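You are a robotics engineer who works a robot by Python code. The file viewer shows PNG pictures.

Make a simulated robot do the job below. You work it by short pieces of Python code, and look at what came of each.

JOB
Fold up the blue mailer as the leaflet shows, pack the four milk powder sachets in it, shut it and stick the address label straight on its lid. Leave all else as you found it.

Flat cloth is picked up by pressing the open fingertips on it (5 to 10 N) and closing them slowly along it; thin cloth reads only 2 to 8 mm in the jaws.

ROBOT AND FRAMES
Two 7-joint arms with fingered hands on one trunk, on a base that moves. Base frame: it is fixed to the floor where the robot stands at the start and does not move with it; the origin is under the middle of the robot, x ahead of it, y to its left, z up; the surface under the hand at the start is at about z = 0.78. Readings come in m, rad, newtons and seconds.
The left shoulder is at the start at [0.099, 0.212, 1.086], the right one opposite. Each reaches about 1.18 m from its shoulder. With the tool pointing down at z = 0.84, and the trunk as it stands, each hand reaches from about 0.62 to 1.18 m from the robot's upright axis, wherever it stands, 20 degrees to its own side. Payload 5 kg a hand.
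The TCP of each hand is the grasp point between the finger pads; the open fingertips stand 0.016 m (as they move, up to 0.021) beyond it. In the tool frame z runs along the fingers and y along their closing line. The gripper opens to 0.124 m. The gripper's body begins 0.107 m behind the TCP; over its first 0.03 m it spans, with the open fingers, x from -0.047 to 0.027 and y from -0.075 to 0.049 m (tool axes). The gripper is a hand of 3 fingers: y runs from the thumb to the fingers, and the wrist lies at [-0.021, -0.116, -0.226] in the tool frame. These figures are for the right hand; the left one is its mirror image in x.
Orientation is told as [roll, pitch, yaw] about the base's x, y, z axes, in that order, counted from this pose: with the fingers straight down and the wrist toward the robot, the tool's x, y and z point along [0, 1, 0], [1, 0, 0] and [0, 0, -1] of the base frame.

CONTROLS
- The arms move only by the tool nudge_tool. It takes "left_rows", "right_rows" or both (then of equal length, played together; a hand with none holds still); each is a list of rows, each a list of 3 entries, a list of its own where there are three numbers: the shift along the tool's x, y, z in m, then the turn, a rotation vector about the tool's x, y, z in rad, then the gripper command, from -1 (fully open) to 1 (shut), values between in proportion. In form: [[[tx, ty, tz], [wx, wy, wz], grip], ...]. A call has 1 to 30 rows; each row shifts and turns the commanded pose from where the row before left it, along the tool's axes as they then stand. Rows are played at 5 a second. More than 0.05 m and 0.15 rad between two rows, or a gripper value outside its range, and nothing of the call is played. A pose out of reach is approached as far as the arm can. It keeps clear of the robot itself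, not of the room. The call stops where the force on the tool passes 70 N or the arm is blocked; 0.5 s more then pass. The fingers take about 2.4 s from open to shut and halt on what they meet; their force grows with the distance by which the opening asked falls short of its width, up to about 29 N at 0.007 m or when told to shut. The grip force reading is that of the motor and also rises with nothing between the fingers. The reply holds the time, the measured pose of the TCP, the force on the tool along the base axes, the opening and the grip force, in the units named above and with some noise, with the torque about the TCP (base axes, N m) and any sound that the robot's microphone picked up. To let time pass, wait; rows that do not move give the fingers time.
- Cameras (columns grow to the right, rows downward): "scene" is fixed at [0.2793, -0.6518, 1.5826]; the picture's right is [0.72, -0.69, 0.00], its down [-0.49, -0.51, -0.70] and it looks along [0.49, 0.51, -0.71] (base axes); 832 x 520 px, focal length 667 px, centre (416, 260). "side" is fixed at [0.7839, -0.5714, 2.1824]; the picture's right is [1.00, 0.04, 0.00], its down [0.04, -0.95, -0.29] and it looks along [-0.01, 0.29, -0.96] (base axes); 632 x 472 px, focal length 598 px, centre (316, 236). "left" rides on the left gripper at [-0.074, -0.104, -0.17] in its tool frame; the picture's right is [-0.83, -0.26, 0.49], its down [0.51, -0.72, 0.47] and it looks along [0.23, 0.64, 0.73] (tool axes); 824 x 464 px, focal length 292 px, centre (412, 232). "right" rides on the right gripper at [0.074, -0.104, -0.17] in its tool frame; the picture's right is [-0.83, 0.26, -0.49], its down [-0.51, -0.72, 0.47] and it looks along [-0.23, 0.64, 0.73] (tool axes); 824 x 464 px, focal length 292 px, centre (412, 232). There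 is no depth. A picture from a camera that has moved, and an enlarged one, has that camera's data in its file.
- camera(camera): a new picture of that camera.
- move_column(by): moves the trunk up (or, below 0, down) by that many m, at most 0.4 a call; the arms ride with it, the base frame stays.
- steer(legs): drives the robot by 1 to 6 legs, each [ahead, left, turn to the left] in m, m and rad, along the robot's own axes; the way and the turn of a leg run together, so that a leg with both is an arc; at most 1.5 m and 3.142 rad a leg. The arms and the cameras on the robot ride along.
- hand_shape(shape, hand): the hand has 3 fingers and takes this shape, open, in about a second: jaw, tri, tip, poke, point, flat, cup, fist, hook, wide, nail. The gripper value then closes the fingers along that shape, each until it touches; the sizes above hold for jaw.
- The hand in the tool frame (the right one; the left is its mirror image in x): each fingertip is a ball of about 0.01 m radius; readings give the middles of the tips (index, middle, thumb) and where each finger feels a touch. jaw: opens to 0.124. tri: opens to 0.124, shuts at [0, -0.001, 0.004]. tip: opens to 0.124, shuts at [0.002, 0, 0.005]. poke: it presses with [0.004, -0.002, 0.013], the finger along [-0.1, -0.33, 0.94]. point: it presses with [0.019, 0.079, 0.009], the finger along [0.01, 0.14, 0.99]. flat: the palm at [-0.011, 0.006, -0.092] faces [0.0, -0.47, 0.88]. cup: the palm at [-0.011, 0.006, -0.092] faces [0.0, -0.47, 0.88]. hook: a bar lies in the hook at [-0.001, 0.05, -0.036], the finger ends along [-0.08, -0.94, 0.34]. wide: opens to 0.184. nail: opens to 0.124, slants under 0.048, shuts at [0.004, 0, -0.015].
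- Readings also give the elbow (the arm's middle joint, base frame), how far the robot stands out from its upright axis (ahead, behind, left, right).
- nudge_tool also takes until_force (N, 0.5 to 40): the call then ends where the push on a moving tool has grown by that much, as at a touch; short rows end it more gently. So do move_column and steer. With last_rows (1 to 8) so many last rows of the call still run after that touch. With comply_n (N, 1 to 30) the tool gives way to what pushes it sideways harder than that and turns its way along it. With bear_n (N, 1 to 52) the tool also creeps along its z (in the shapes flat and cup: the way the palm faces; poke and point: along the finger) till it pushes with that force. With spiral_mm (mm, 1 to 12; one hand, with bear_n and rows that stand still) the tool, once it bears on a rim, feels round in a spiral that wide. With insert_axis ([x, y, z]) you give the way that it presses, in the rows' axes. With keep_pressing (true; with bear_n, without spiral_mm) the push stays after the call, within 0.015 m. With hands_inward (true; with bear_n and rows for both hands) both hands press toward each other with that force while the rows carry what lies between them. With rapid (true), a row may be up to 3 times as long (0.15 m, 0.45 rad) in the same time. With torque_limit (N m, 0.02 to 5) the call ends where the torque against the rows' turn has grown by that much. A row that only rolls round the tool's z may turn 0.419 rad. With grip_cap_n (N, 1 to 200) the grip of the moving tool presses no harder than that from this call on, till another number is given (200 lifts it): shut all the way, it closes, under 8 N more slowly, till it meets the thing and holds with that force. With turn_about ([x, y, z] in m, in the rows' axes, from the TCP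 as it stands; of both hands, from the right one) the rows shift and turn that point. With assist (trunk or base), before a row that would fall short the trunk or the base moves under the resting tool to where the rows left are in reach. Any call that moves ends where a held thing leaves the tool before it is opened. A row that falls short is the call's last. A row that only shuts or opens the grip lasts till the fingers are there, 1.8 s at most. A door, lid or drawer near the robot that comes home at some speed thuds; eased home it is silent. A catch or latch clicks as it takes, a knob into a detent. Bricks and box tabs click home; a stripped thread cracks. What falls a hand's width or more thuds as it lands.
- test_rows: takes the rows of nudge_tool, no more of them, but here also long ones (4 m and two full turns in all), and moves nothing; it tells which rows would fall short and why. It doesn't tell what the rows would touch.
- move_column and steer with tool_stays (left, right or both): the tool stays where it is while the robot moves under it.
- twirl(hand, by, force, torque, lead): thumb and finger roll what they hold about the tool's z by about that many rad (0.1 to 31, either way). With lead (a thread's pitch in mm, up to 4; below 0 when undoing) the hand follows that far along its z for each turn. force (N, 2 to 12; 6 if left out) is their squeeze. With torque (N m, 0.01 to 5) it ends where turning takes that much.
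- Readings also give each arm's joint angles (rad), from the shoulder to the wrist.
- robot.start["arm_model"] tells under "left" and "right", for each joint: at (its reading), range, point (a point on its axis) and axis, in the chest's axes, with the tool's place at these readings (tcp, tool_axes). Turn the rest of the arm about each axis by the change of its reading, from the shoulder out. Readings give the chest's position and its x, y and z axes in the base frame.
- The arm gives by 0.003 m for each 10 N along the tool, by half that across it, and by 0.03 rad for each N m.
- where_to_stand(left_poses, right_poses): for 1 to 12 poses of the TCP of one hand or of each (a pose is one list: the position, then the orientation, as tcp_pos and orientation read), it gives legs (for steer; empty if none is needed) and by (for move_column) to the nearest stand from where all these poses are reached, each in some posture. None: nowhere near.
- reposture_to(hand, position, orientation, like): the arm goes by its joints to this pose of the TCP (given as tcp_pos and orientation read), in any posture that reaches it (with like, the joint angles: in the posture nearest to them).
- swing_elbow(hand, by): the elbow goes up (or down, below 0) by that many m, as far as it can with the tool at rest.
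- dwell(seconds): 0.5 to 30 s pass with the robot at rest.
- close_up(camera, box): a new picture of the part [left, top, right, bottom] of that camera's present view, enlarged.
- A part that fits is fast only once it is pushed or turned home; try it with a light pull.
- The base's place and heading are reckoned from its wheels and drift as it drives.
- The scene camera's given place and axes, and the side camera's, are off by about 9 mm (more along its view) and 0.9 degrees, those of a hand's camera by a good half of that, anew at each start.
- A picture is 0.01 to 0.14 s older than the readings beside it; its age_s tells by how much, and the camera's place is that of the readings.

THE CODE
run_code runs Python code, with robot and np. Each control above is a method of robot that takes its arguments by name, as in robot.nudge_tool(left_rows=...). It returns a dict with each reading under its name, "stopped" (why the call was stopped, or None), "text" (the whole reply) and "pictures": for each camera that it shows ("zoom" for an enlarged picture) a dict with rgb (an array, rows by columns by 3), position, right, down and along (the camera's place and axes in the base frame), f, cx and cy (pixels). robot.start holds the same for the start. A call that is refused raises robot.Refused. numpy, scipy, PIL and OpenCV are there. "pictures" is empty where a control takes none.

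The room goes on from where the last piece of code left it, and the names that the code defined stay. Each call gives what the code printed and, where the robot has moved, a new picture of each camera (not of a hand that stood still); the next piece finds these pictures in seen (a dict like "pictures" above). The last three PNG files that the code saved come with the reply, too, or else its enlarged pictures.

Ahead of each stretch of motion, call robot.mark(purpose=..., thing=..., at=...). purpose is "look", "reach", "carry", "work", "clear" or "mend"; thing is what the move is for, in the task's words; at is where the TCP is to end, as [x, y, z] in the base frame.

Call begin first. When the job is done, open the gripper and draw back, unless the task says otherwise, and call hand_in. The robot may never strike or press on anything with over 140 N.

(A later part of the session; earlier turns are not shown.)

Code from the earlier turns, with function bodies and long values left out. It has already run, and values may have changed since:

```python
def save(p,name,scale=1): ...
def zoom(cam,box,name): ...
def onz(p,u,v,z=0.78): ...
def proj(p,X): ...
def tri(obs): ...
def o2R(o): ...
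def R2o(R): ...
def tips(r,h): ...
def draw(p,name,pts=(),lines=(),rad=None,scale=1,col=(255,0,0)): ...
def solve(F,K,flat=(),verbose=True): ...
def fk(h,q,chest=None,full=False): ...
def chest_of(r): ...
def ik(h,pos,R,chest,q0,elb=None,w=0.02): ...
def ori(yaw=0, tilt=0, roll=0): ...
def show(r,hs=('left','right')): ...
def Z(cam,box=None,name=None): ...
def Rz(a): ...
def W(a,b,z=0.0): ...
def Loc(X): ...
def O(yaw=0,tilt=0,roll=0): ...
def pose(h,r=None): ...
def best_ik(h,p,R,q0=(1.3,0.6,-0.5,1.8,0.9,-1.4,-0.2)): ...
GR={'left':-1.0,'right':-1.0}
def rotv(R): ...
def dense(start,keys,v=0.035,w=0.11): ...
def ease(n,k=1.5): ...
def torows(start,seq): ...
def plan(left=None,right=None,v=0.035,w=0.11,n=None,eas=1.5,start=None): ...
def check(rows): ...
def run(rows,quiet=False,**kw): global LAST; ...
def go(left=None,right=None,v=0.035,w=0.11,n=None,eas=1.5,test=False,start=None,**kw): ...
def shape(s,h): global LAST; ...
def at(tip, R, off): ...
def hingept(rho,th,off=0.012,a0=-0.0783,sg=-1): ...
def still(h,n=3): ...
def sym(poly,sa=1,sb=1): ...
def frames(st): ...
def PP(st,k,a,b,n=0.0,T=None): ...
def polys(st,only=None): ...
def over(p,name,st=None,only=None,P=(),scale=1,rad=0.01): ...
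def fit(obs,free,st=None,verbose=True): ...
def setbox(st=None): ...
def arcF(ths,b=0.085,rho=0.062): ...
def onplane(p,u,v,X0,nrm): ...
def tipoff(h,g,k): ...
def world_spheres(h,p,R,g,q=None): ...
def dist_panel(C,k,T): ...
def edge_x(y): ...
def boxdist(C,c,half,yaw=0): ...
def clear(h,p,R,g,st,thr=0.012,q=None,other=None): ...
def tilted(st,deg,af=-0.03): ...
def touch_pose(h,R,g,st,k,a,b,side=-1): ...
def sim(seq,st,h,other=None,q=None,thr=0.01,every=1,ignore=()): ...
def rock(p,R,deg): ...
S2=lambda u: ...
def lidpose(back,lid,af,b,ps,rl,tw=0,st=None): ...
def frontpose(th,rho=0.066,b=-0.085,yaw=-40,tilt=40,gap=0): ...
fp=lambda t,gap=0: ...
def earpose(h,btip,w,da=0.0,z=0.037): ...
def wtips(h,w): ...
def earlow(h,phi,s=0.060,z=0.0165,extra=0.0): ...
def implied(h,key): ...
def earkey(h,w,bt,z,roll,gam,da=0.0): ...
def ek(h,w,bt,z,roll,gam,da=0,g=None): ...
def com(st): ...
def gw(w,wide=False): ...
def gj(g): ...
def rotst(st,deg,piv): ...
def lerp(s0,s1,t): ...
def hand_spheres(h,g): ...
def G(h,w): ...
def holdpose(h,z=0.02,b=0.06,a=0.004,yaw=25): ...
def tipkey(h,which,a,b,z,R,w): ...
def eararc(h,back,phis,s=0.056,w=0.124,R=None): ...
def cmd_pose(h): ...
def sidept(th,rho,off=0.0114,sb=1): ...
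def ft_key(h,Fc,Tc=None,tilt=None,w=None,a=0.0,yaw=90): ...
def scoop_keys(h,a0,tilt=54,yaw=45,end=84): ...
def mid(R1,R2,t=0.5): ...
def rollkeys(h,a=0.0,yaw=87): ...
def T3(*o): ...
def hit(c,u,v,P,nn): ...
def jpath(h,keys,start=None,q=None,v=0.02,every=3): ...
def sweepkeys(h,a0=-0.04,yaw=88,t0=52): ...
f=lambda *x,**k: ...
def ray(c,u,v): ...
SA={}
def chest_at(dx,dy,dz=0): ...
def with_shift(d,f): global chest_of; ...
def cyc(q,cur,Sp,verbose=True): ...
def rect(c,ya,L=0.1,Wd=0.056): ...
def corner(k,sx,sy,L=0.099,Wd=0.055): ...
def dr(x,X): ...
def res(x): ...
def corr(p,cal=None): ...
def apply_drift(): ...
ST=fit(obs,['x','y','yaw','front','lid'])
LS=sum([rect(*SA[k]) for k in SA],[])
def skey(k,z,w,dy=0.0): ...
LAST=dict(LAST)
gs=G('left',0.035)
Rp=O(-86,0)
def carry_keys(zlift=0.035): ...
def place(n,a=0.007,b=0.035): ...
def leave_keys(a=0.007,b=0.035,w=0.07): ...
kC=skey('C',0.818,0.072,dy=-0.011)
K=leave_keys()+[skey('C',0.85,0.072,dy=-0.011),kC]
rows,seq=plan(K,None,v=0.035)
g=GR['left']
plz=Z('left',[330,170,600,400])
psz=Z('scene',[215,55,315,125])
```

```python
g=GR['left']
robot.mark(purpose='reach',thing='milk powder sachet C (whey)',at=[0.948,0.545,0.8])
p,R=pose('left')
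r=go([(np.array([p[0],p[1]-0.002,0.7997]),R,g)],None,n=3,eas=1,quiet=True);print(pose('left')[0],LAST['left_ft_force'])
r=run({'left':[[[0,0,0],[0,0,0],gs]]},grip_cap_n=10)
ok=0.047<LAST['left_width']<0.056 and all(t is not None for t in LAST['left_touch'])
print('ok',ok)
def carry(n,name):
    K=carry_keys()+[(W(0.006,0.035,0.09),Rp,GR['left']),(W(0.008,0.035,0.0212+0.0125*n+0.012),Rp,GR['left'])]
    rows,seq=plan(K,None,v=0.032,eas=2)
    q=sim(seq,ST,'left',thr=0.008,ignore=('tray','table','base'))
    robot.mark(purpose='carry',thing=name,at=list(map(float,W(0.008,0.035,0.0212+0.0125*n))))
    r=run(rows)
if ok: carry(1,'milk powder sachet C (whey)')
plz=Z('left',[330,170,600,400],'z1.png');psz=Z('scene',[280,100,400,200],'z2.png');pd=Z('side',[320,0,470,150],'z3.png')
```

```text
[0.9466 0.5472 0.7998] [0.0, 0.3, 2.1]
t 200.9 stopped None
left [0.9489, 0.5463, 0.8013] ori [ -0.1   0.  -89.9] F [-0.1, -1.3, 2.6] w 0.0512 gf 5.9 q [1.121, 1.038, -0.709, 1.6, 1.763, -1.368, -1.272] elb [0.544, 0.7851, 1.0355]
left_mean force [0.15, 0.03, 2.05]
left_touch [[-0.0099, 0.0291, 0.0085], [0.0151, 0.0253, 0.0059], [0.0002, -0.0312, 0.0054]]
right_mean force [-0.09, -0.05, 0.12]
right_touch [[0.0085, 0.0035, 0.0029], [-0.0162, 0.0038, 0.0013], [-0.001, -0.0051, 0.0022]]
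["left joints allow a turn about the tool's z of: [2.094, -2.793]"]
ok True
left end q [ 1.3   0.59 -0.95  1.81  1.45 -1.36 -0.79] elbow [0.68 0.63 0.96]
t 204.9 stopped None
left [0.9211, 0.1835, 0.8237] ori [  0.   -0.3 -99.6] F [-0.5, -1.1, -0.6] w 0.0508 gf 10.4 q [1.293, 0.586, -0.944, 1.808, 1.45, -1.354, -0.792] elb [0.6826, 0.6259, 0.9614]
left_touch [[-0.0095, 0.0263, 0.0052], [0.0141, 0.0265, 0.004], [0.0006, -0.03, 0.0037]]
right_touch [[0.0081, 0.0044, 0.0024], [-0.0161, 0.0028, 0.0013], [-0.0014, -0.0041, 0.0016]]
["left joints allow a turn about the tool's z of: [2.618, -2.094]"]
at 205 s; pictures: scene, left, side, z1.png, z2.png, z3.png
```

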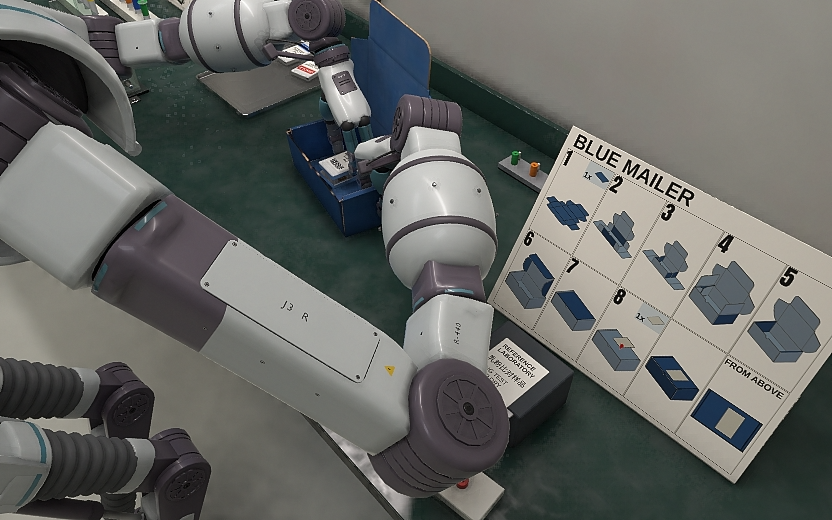

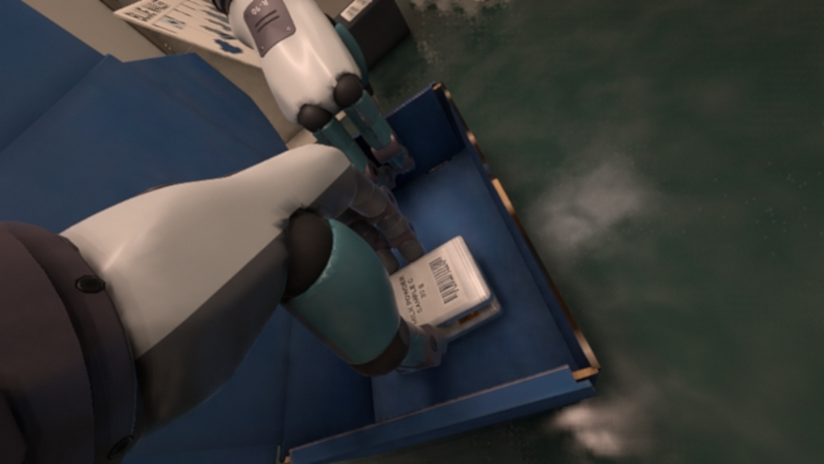

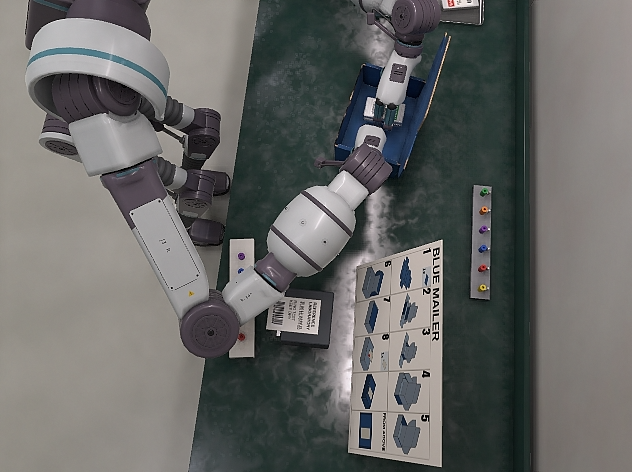

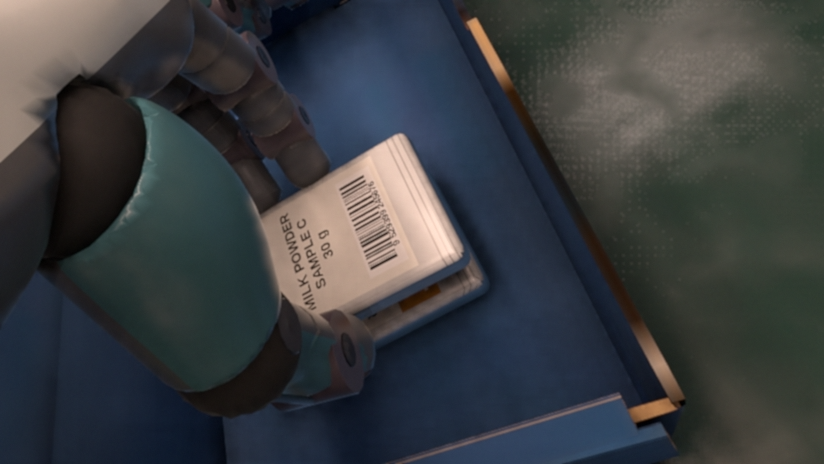

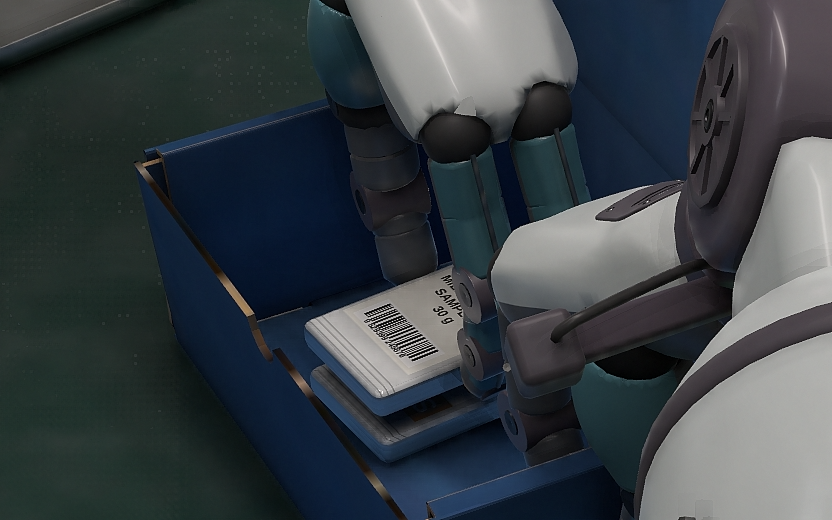

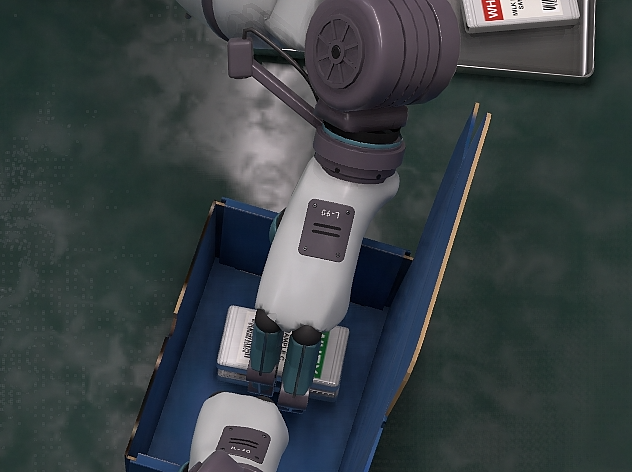

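```python
place(1,a=0.008)
robot.mark(purpose='clear',thing='milk powder sachet C (whey)',at=list(map(float,W(0.005,0.035,0.095))))
r=run({'left':[[[0,0,0],[0,0,0],G('left',0.068)]]},quiet=True)
kA_=skey('A',0.816,0.068,dy=0.003)
K=leave_keys(w=0.068)+[(W(0.03,0.36,0.12),mid(Rp,kA_[1],0.6),kA_[2]),skey('A',0.85,0.068,dy=0.003),kA_]
rows,seq=plan(K,None,v=0.038)
q=sim(seq,ST,'left',thr=0.02,ignore=('tray','table','base','other','sideL','rollL','innerL','earFL','earBL'))
robot.mark(purpose='reach',thing='milk powder sachet A (whole)',at=list(map(float,kA_[0])))
r=run(rows)
print(np.round(tips(LAST,'left'),4))
LS=sum([rect(*SA[k]) for k in 'AB'],[])
plz=Z('left',[300,170,570,440]);draw(corr(plz),'z1.png',list(tips(LAST,'left')),LS,rad=0.01,scale=1.4)
psz=Z('scene',[260,25,360,95]);draw(corr(psz),'z2.png',list(tips(LAST,'left')),LS,rad=0.01)
pd=Z('side',[320,0,470,150],'z3.png')
```

```text
placed [0.0078 0.0344 0.0341] [0.8, -0.1, -0.8] None
left end q [ 1.42  0.74 -0.76  1.09  1.63 -1.46 -1.31] elbow [0.68 0.69 1.03]
t 211.1 stopped None
left [1.1214, 0.5445, 0.8176] ori [ -0.2  -0.1 -81.5] F [0.6, 0.5, -0.8] w 0.0678 gf 0.1 q [1.421, 0.731, -0.754, 1.077, 1.625, -1.463, -1.309] elb [0.6802, 0.6859, 1.0312]
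right_touch [[0.0082, 0.0046, 0.0036], [-0.0151, 0.0045, 0.001], [-0.0014, -0.005, 0.002]]
["left joints allow a turn about the tool's z of: [1.745, -4.014]"]
[[1.1185 0.5006 0.813 ]
 [1.1437 0.5024 0.813 ]
 [1.1148 0.5893 0.8142]]
at 211 s; pictures: scene, left, side, z1.png, z2.png, z3.png
```

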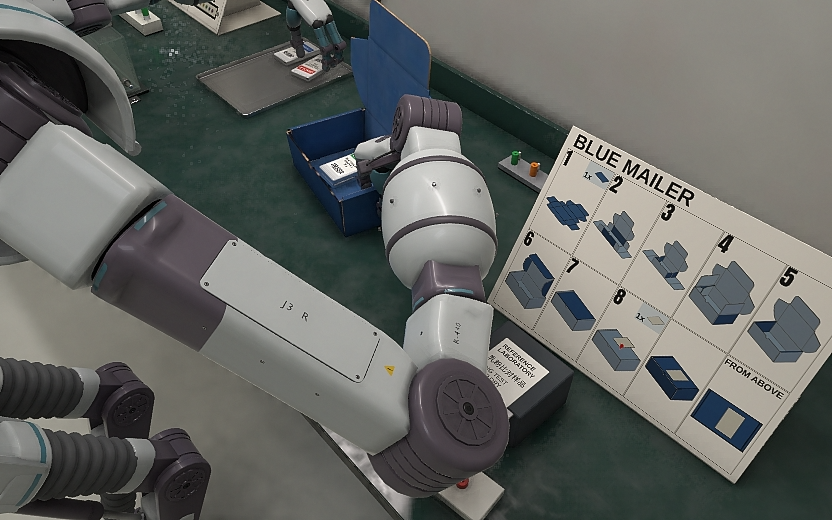

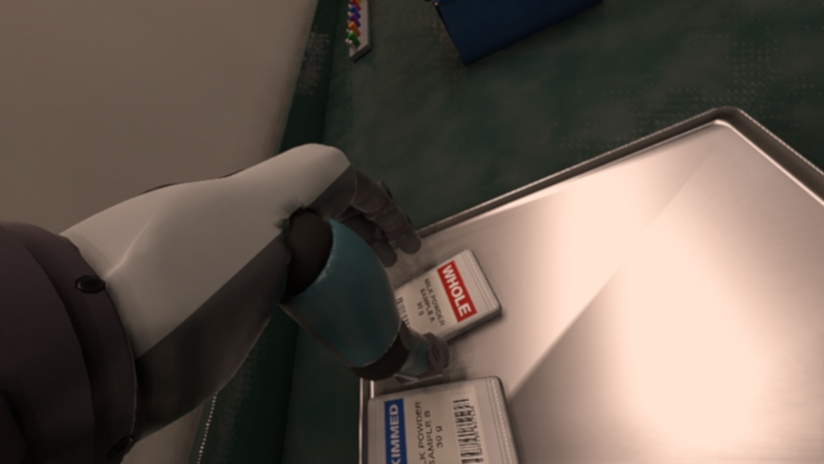

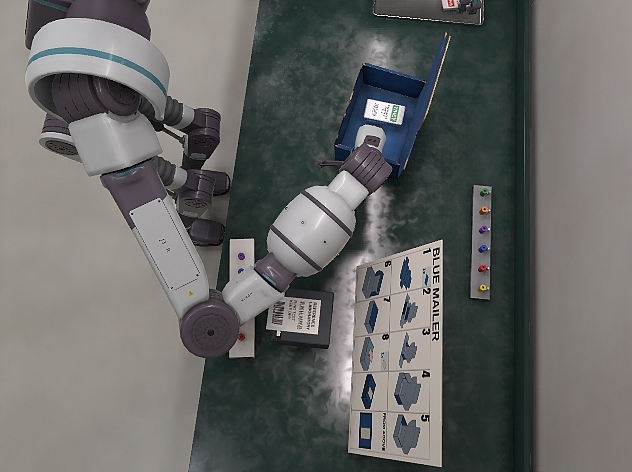

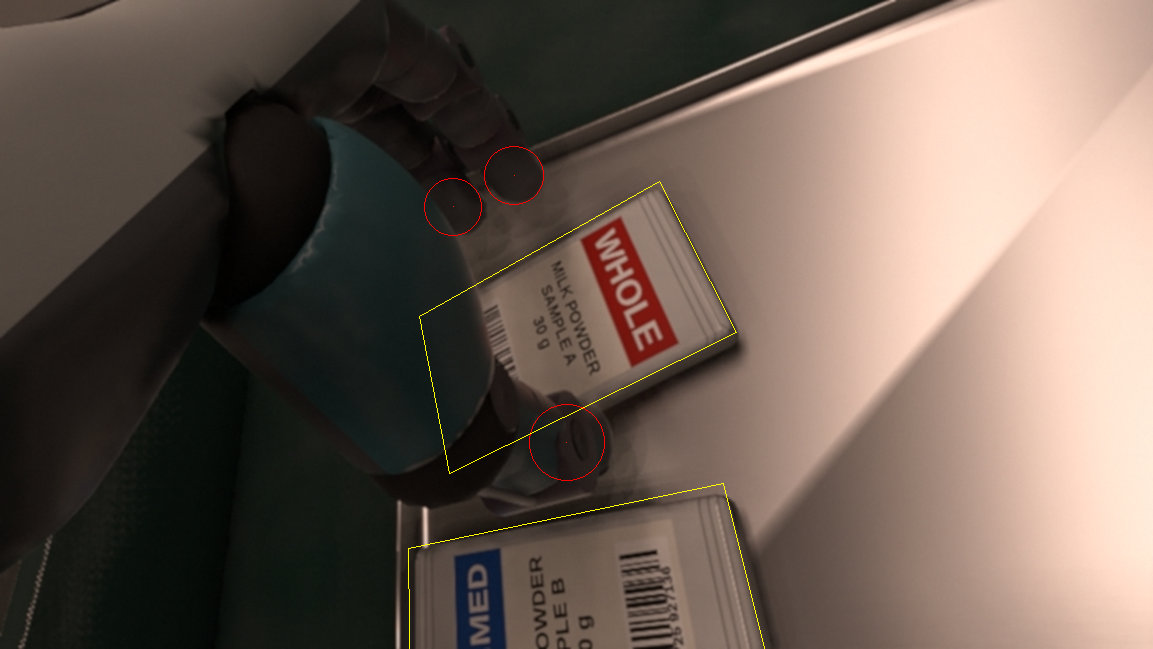

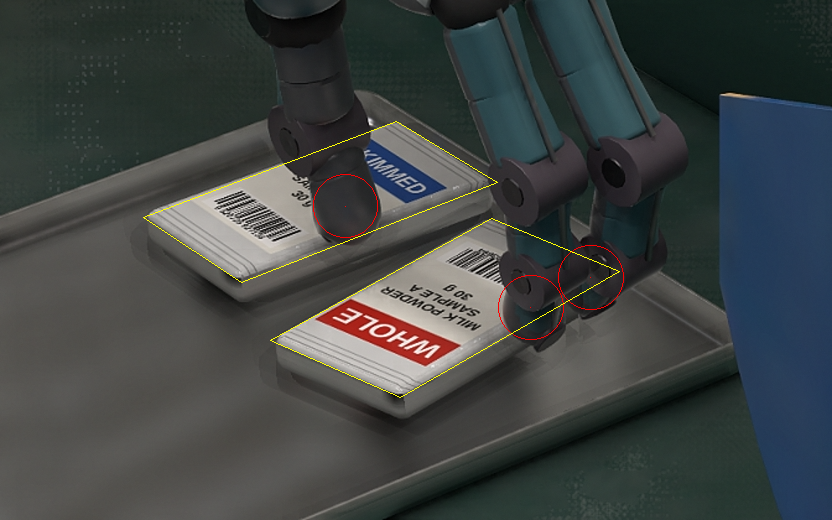

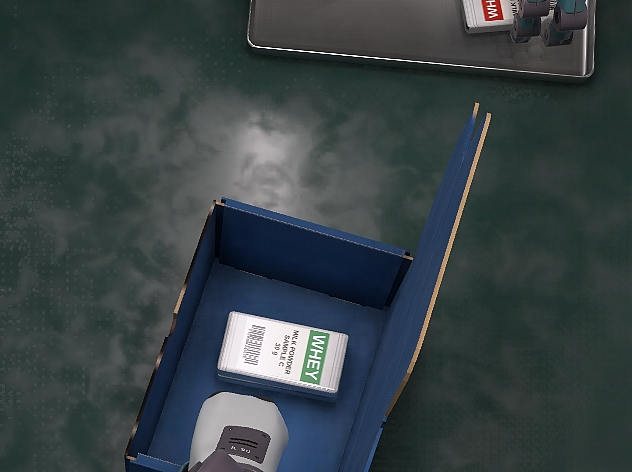

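```python
def pick(k,w,dy):
    r=go([skey(k,0.8001,w,dy)],None,n=4,eas=1.5,quiet=True);print(pose('left')[0],LAST['left_ft_force'],LAST['left_touch'])
    if LAST['left_ft_force'][2]>7 or pose('left')[0][2]>0.804: return False
    r=run({'left':[[[0,0,0],[0,0,0],gs]]},grip_cap_n=10,quiet=True)
    ok=0.047<LAST['left_width']<0.056 and all(t is not None for t in LAST['left_touch'])
    print('ok',ok,LAST['left_width'],LAST['left_finger_force'],LAST['left_touch']);return ok
def carry2(n,name):
    p,R=pose('left');g=GR['left'];via=W(0.025,0.34,0.115);z=0.0212+0.0125*n
    K=[(p+[0,0,0.012],R,g),(p+(via-p)*[0.08,0.08,0]+[0,0,0.05],mid(R,Rp,0.05),g),(via,mid(R,Rp,0.6),g),(W(-0.004,0.22,0.128),Rp,g),(W(0.004,0.07,0.128),Rp,g),(W(0.006,0.035,0.095),Rp,g),(W(0.008,0.035,z+0.008),Rp,g),(W(0.008,0.035,z),Rp,g)]
    rows,seq=plan(K,None,v=0.032,eas=2.5)
    q=sim(seq,ST,'left',thr=0.009,ignore=('tray','table','base'))
    robot.mark(purpose='carry',thing=name,at=list(map(float,K[-1][0])))
    r=run(rows);print(np.round(Loc(pose('left')[0]),4))
    return r['stopped'] is None and 0.047<LAST['left_width']<0.056 and abs(LAST['left_ft_force'][2])<5
ok=pick('A',0.068,0.002)
if ok: ok=carry2(2,'milk powder sachet A (whole)')
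plz=Z('left',[330,170,600,400],'z1.png');psz=Z('scene',[280,100,400,200],'z2.png')
```

```text
[1.1169 0.5461 0.8   ] [0.6, 0.6, 1.4] [[-0.0143, 0.0459, 0.016], None, None]
ok True 0.0508 10.5 [[-0.0103, 0.0301, 0.0081], [0.0155, 0.0273, 0.005], [0.0005, -0.0286, 0.0038]]
left end q [ 1.29  0.58 -0.93  1.81  1.44 -1.37 -0.79] elbow [0.68 0.62 0.96]
t 218.2 stopped None
left [0.9218, 0.186, 0.8244] ori [  0.1   0.1 -99.8] F [0.4, 0.1, 4.3] w 0.0491 gf 10.1 q [1.29, 0.585, -0.942, 1.806, 1.442, -1.361, -0.796] elb [0.6793, 0.6276, 0.9607]
left_touch [[-0.009, 0.0271, 0.0042], [0.0164, 0.0273, 0.0047], [0.0015, -0.0286, 0.0042]]
right_touch [[0.008, 0.0036, 0.0039], [-0.0162, 0.0029, 0.0011], [-0.0009, -0.0049, 0.0013]]
["left joints allow a turn about the tool's z of: [2.618, -2.094]"]
[0.0067 0.0366 0.0444]
at 218 s; pictures: scene, left, side, z1.png, z2.png
```

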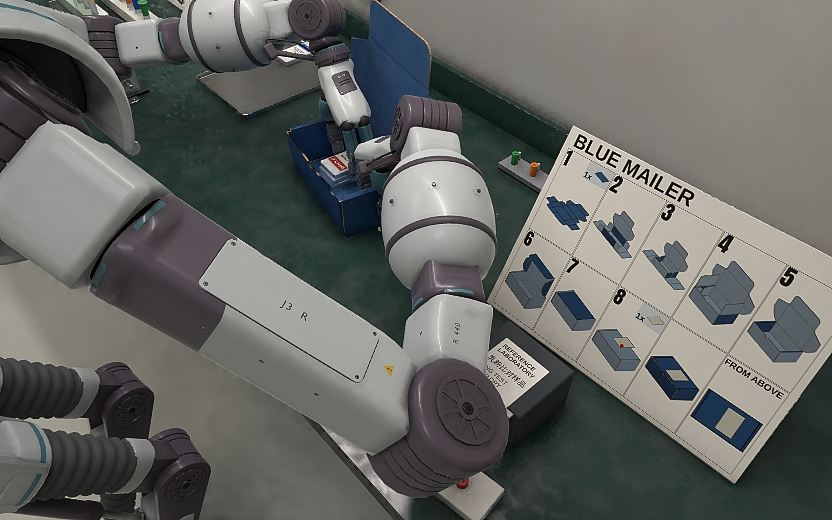

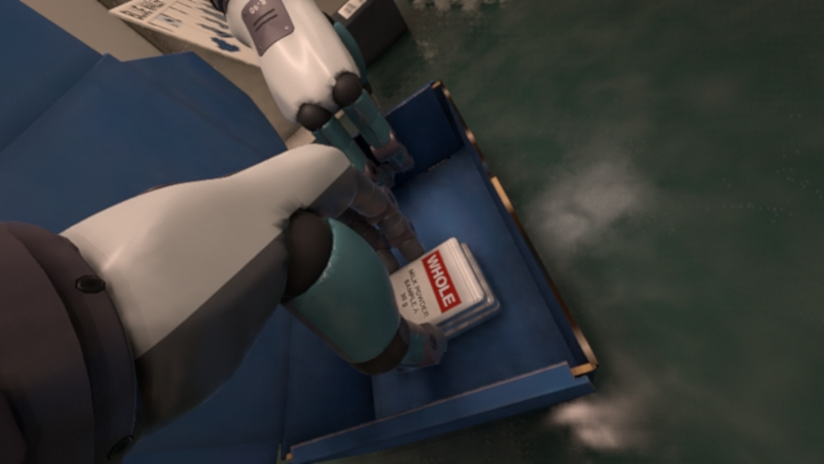

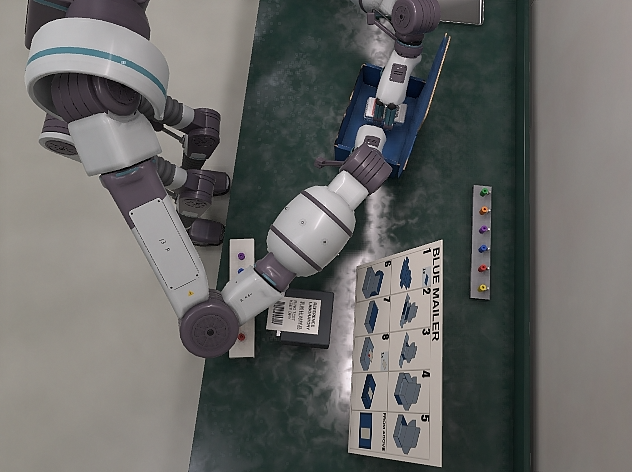

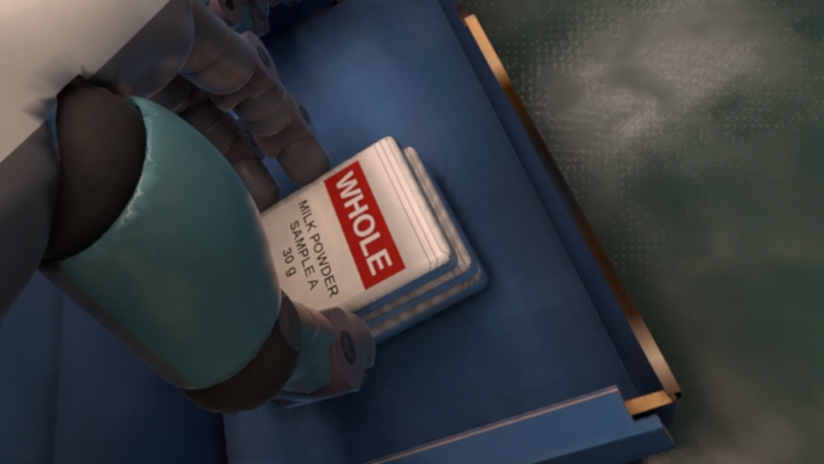

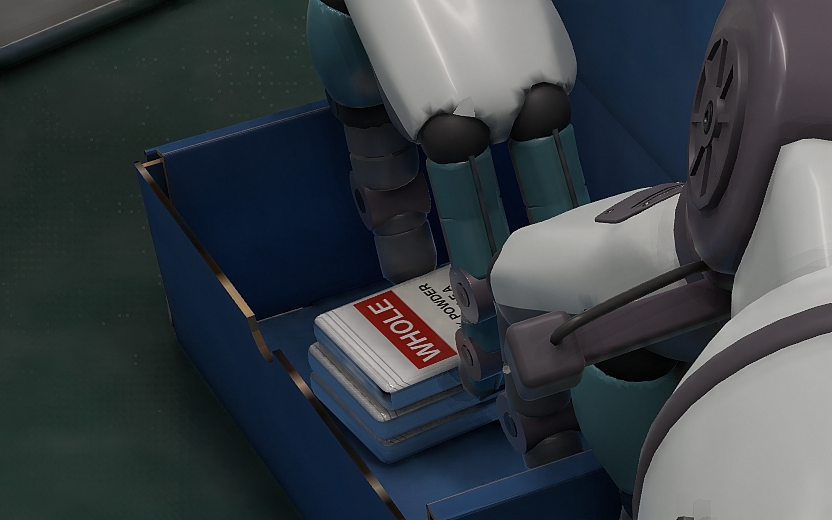

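```python
robot.mark(purpose='clear',thing='milk powder sachet A (whole)',at=list(map(float,W(0.005,0.035,0.095))))
r=run({'left':[[[0,0,0],[0,0,0],G('left',0.07)]]},quiet=True)
SA['B']=(SA['B'][0]+[0.002,0.001,0],SA['B'][1])
kB=skey('B',0.816,0.07)
K=leave_keys(w=0.07)+[(W(0.025,0.38,0.12),mid(Rp,kB[1],0.6),kB[2]),skey('B',0.85,0.07),kB]
rows,seq=plan(K,None,v=0.038,eas=2)
q=sim(seq,ST,'left',thr=0.02,ignore=('tray','table','base','other','sideL','rollL','innerL','earFL','earBL'))
robot.mark(purpose='reach',thing='milk powder sachet B (skimmed)',at=list(map(float,skey('B',0.8,0.07)[0])))
r=run(rows)
print(np.round(tips(LAST,'left'),4))
LS=rect(*SA['B'])
plz=Z('left',[300,170,570,440]);draw(corr(plz),'z1.png',list(tips(LAST,'left')),LS,rad=0.01,scale=1.4)
pd=Z('side',[320,0,470,150],'z3.png')
```

```text
left end q [ 1.57  0.67 -0.8   0.69  1.63 -1.65 -1.71] elbow [0.73 0.66 1.07]
t 224.7 stopped None
left [1.1324, 0.6329, 0.8136] ori [  0.    0.2 -92.1] F [0.4, 0.9, -1.1] w 0.0696 gf 0.1 q [1.56, 0.66, -0.775, 0.689, 1.604, -1.655, -1.716] elb [0.7241, 0.6588, 1.0684]
right_touch [[0.0076, 0.0036, 0.0032], [-0.0152, 0.0037, 0.0009], [0.0001, -0.0056, 0.0017]]
["left joints allow a turn about the tool's z of: [0.349, -4.538]"]
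[[1.1213 0.5878 0.8084]
 [1.1464 0.5874 0.8092]
 [1.1333 0.6797 0.8105]]
at 225 s; pictures: scene, left, side, z1.png, z3.png
```

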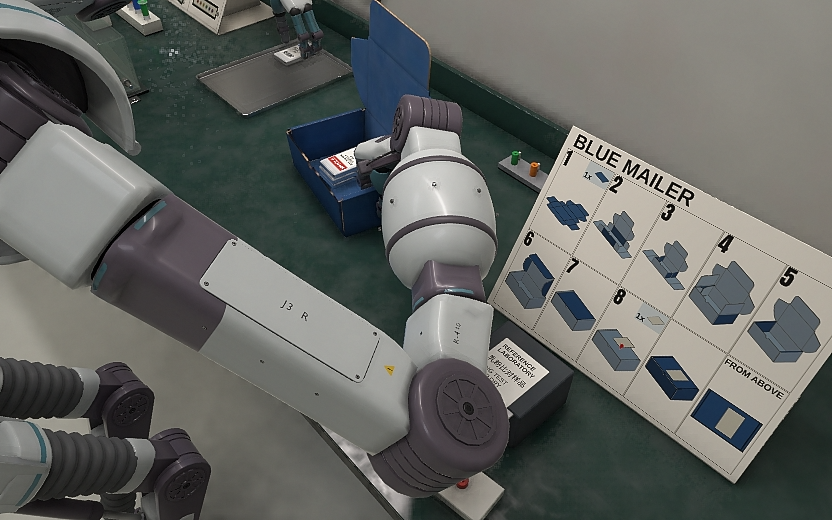

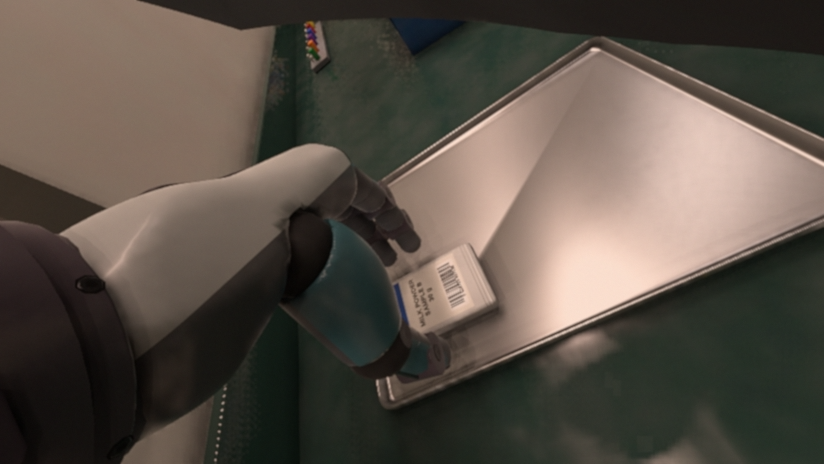

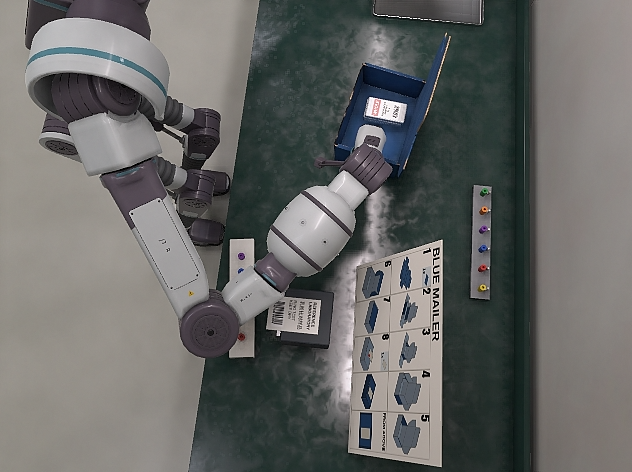

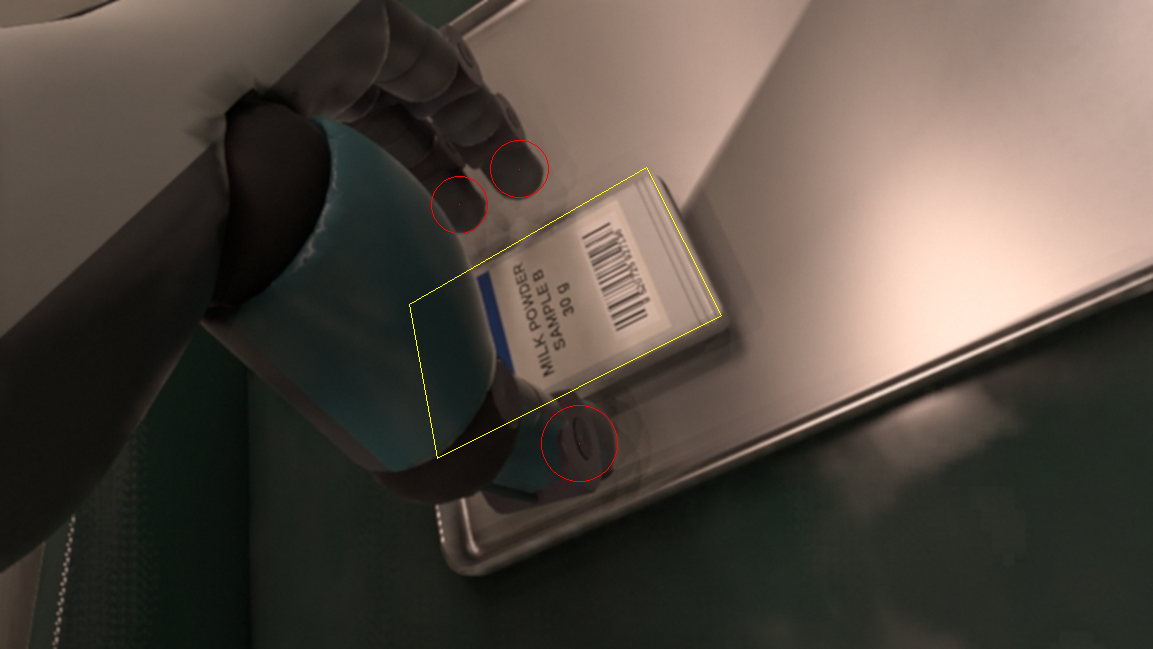

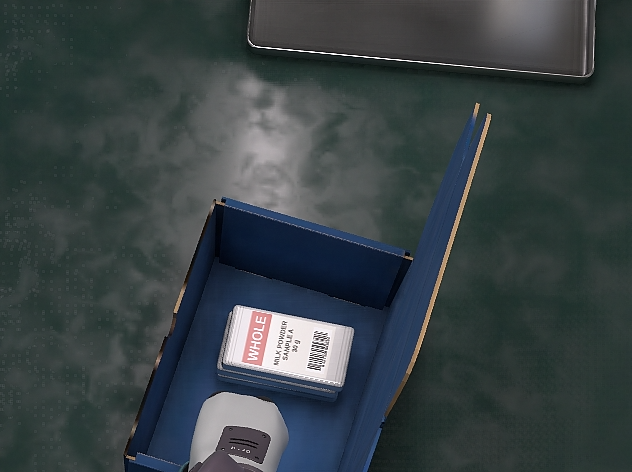

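```python
g=GR['left']
r=run({'left':[[[-0.001,0.001,0.004],[0,0,0],g]]*2+[[[0,0,0.004],[0,0,0],g]]+[[[0,0,0.002],[0,0,0],g]]*4},until_force=2.2,quiet=True);print(pose('left')[0],LAST['left_ft_force'],LAST['left_touch'],r['stopped'])
ok=pose('left')[0][2]<0.8025
if ok:
    r=run({'left':[[[0,0,0],[0,0,0],gs]]},grip_cap_n=10,quiet=True)
    ok=0.047<LAST['left_width']<0.056 and all(t is not None for t in LAST['left_touch']);print('ok',ok,LAST['left_width'],LAST['left_finger_force'],LAST['left_touch'])
if ok: ok=carry2(2.9,'milk powder sachet B (skimmed)')
plz=Z('left',[330,170,600,400],'z1.png');psz=Z('scene',[280,100,400,200],'z2.png')
```

```text
[1.1305 0.6299 0.7996] [0.5, -0.3, 0.7] [[-0.009, 0.0271, 0.0042], [0.0164, 0.0273, 0.0047], [0.0015, -0.0286, 0.0042]] stopped in row 6 (left hand): the force on the tool changed by as much as was asked; the commanded pose now lies on the row's line, as far along as the tool got
ok True 0.0505 10.1 [[-0.0089, 0.0285, 0.0068], [0.0154, 0.0278, 0.0048], [-0.0002, -0.0282, 0.0036]]
left end q [ 1.29  0.57 -0.91  1.82  1.44 -1.4  -0.78] elbow [0.68 0.62 0.96]
t 232.7 stopped None
left [0.9233, 0.1837, 0.8365] ori [ -0.1   0.3 -99.5] F [0.0, 0.0, -0.2] w 0.05 gf 10.1 q [1.285, 0.565, -0.904, 1.812, 1.431, -1.403, -0.775] elb [0.6842, 0.6188, 0.9566]
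left_touch [[-0.0074, 0.0258, 0.0051], [0.0161, 0.0263, 0.0049], [-0.0005, -0.0305, 0.0037]]
right_touch [[0.0075, 0.0043, 0.0026], [-0.0139, 0.0042, 0.0016], [0.0002, -0.0045, 0.002]]
["left joints allow a turn about the tool's z of: [2.618, -2.094]"]
[0.0087 0.0348 0.0565]
at 233 s; pictures: scene, left, side, z1.png, z2.png
```

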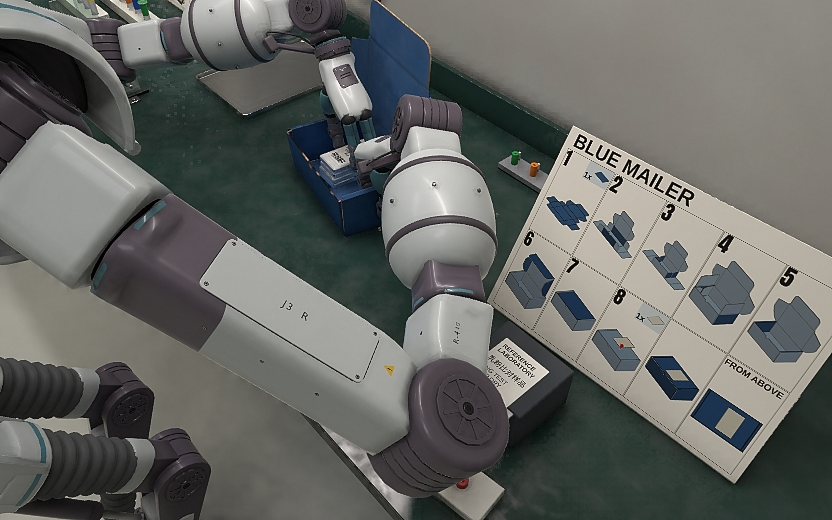

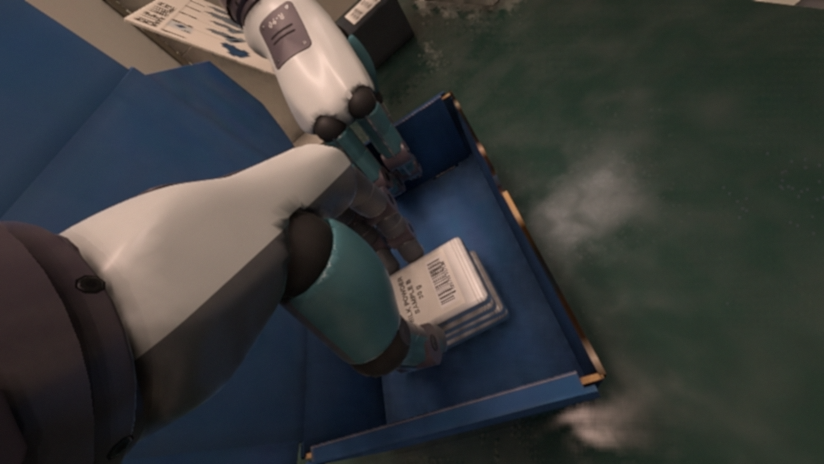

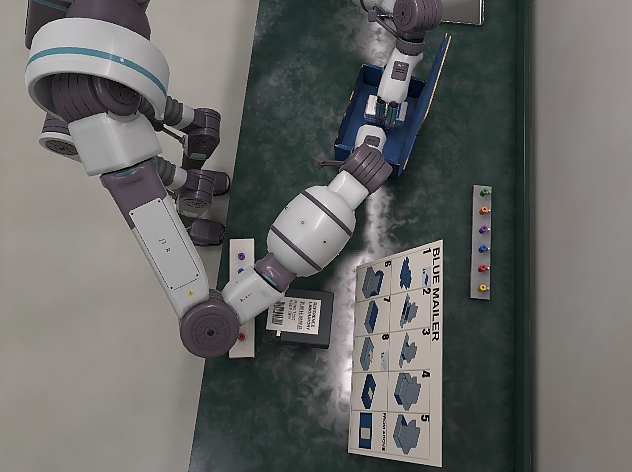

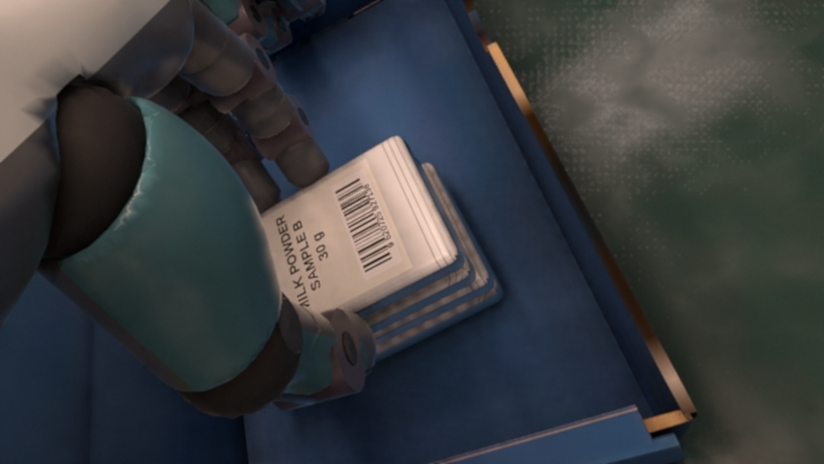

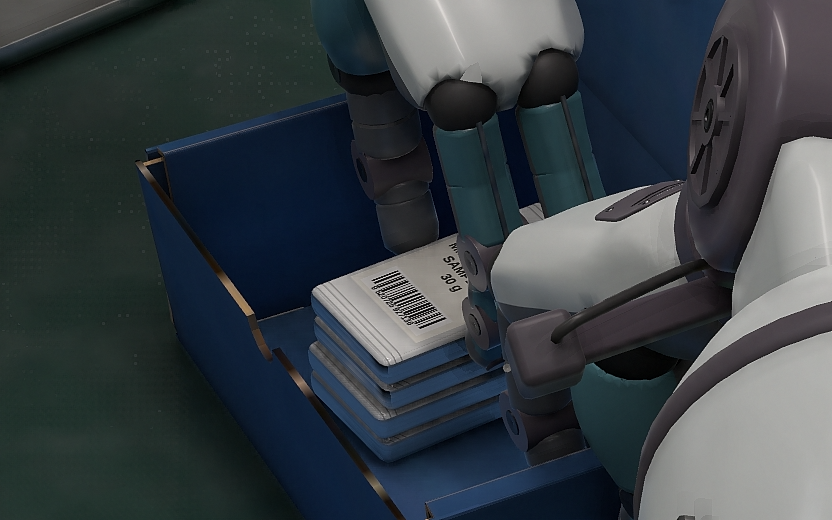

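```python
robot.mark(purpose='clear',thing='milk powder sachet B (skimmed)',at=list(map(float,W(-0.005,0.045,0.135))))
r=run({'left':[[[0,0,0],[0,0,0],G('left',0.068)]]},quiet=True)
r=go([(W(0.005,0.036,0.095),Rp,GR['left']),(W(-0.008,0.05,0.14),O(-80,0),G('left',0.06))],None,v=0.03,quiet=True)
pR0=pose('right')[0].copy()
robot.mark(purpose='carry',thing='the packed mailer, back toward the table front',at=list(map(float,pR0+[-0.215,0,0])))
r=robot.steer(legs=[[-0.215,0.0,0.0]]);LAST=dict(LAST);LAST.update(r);show(r);print(r['robot x, y, heading'],r['chest position'])
pl=Z('left',None);save(pl,'z1.png',1.4)
pd=Z('side',[220,10,400,190],'z2.png')
pr=Z('right',None);save(pr,'z3.png',1.4)
```

```text
t 237.9 stopped None
left [0.6996, 0.2016, 0.9203] ori [  0.1  -0.2 -93.5] F [0.2, -1.0, -0.7] w 0.0592 gf 0.0 q [1.337, 0.618, -0.829, 1.937, 1.468, -1.45, -0.588] elb [0.4759, 0.6432, 0.9827]
right [0.6586, 0.0408, 0.8207] ori [ 0.2 -0.2 74.9] F [1.7, -0.9, 0.7] w 0.0115 gf 28.6 q [1.033, 0.899, -0.749, 2.086, 1.312, -1.18, -0.447] elb [0.3488, -0.3949, 0.9753]
right_touch [[0.0102, 0.0048, 0.0027], [-0.014, 0.0027, 0.0013], [-0.0002, -0.0051, 0.0019]]
[0.0836, 0.168, 0.01] [0.1409, 0.1715, 1.2419]
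at 238 s; pictures: scene, right, left, side, z1.png, z2.png, z3.png
```

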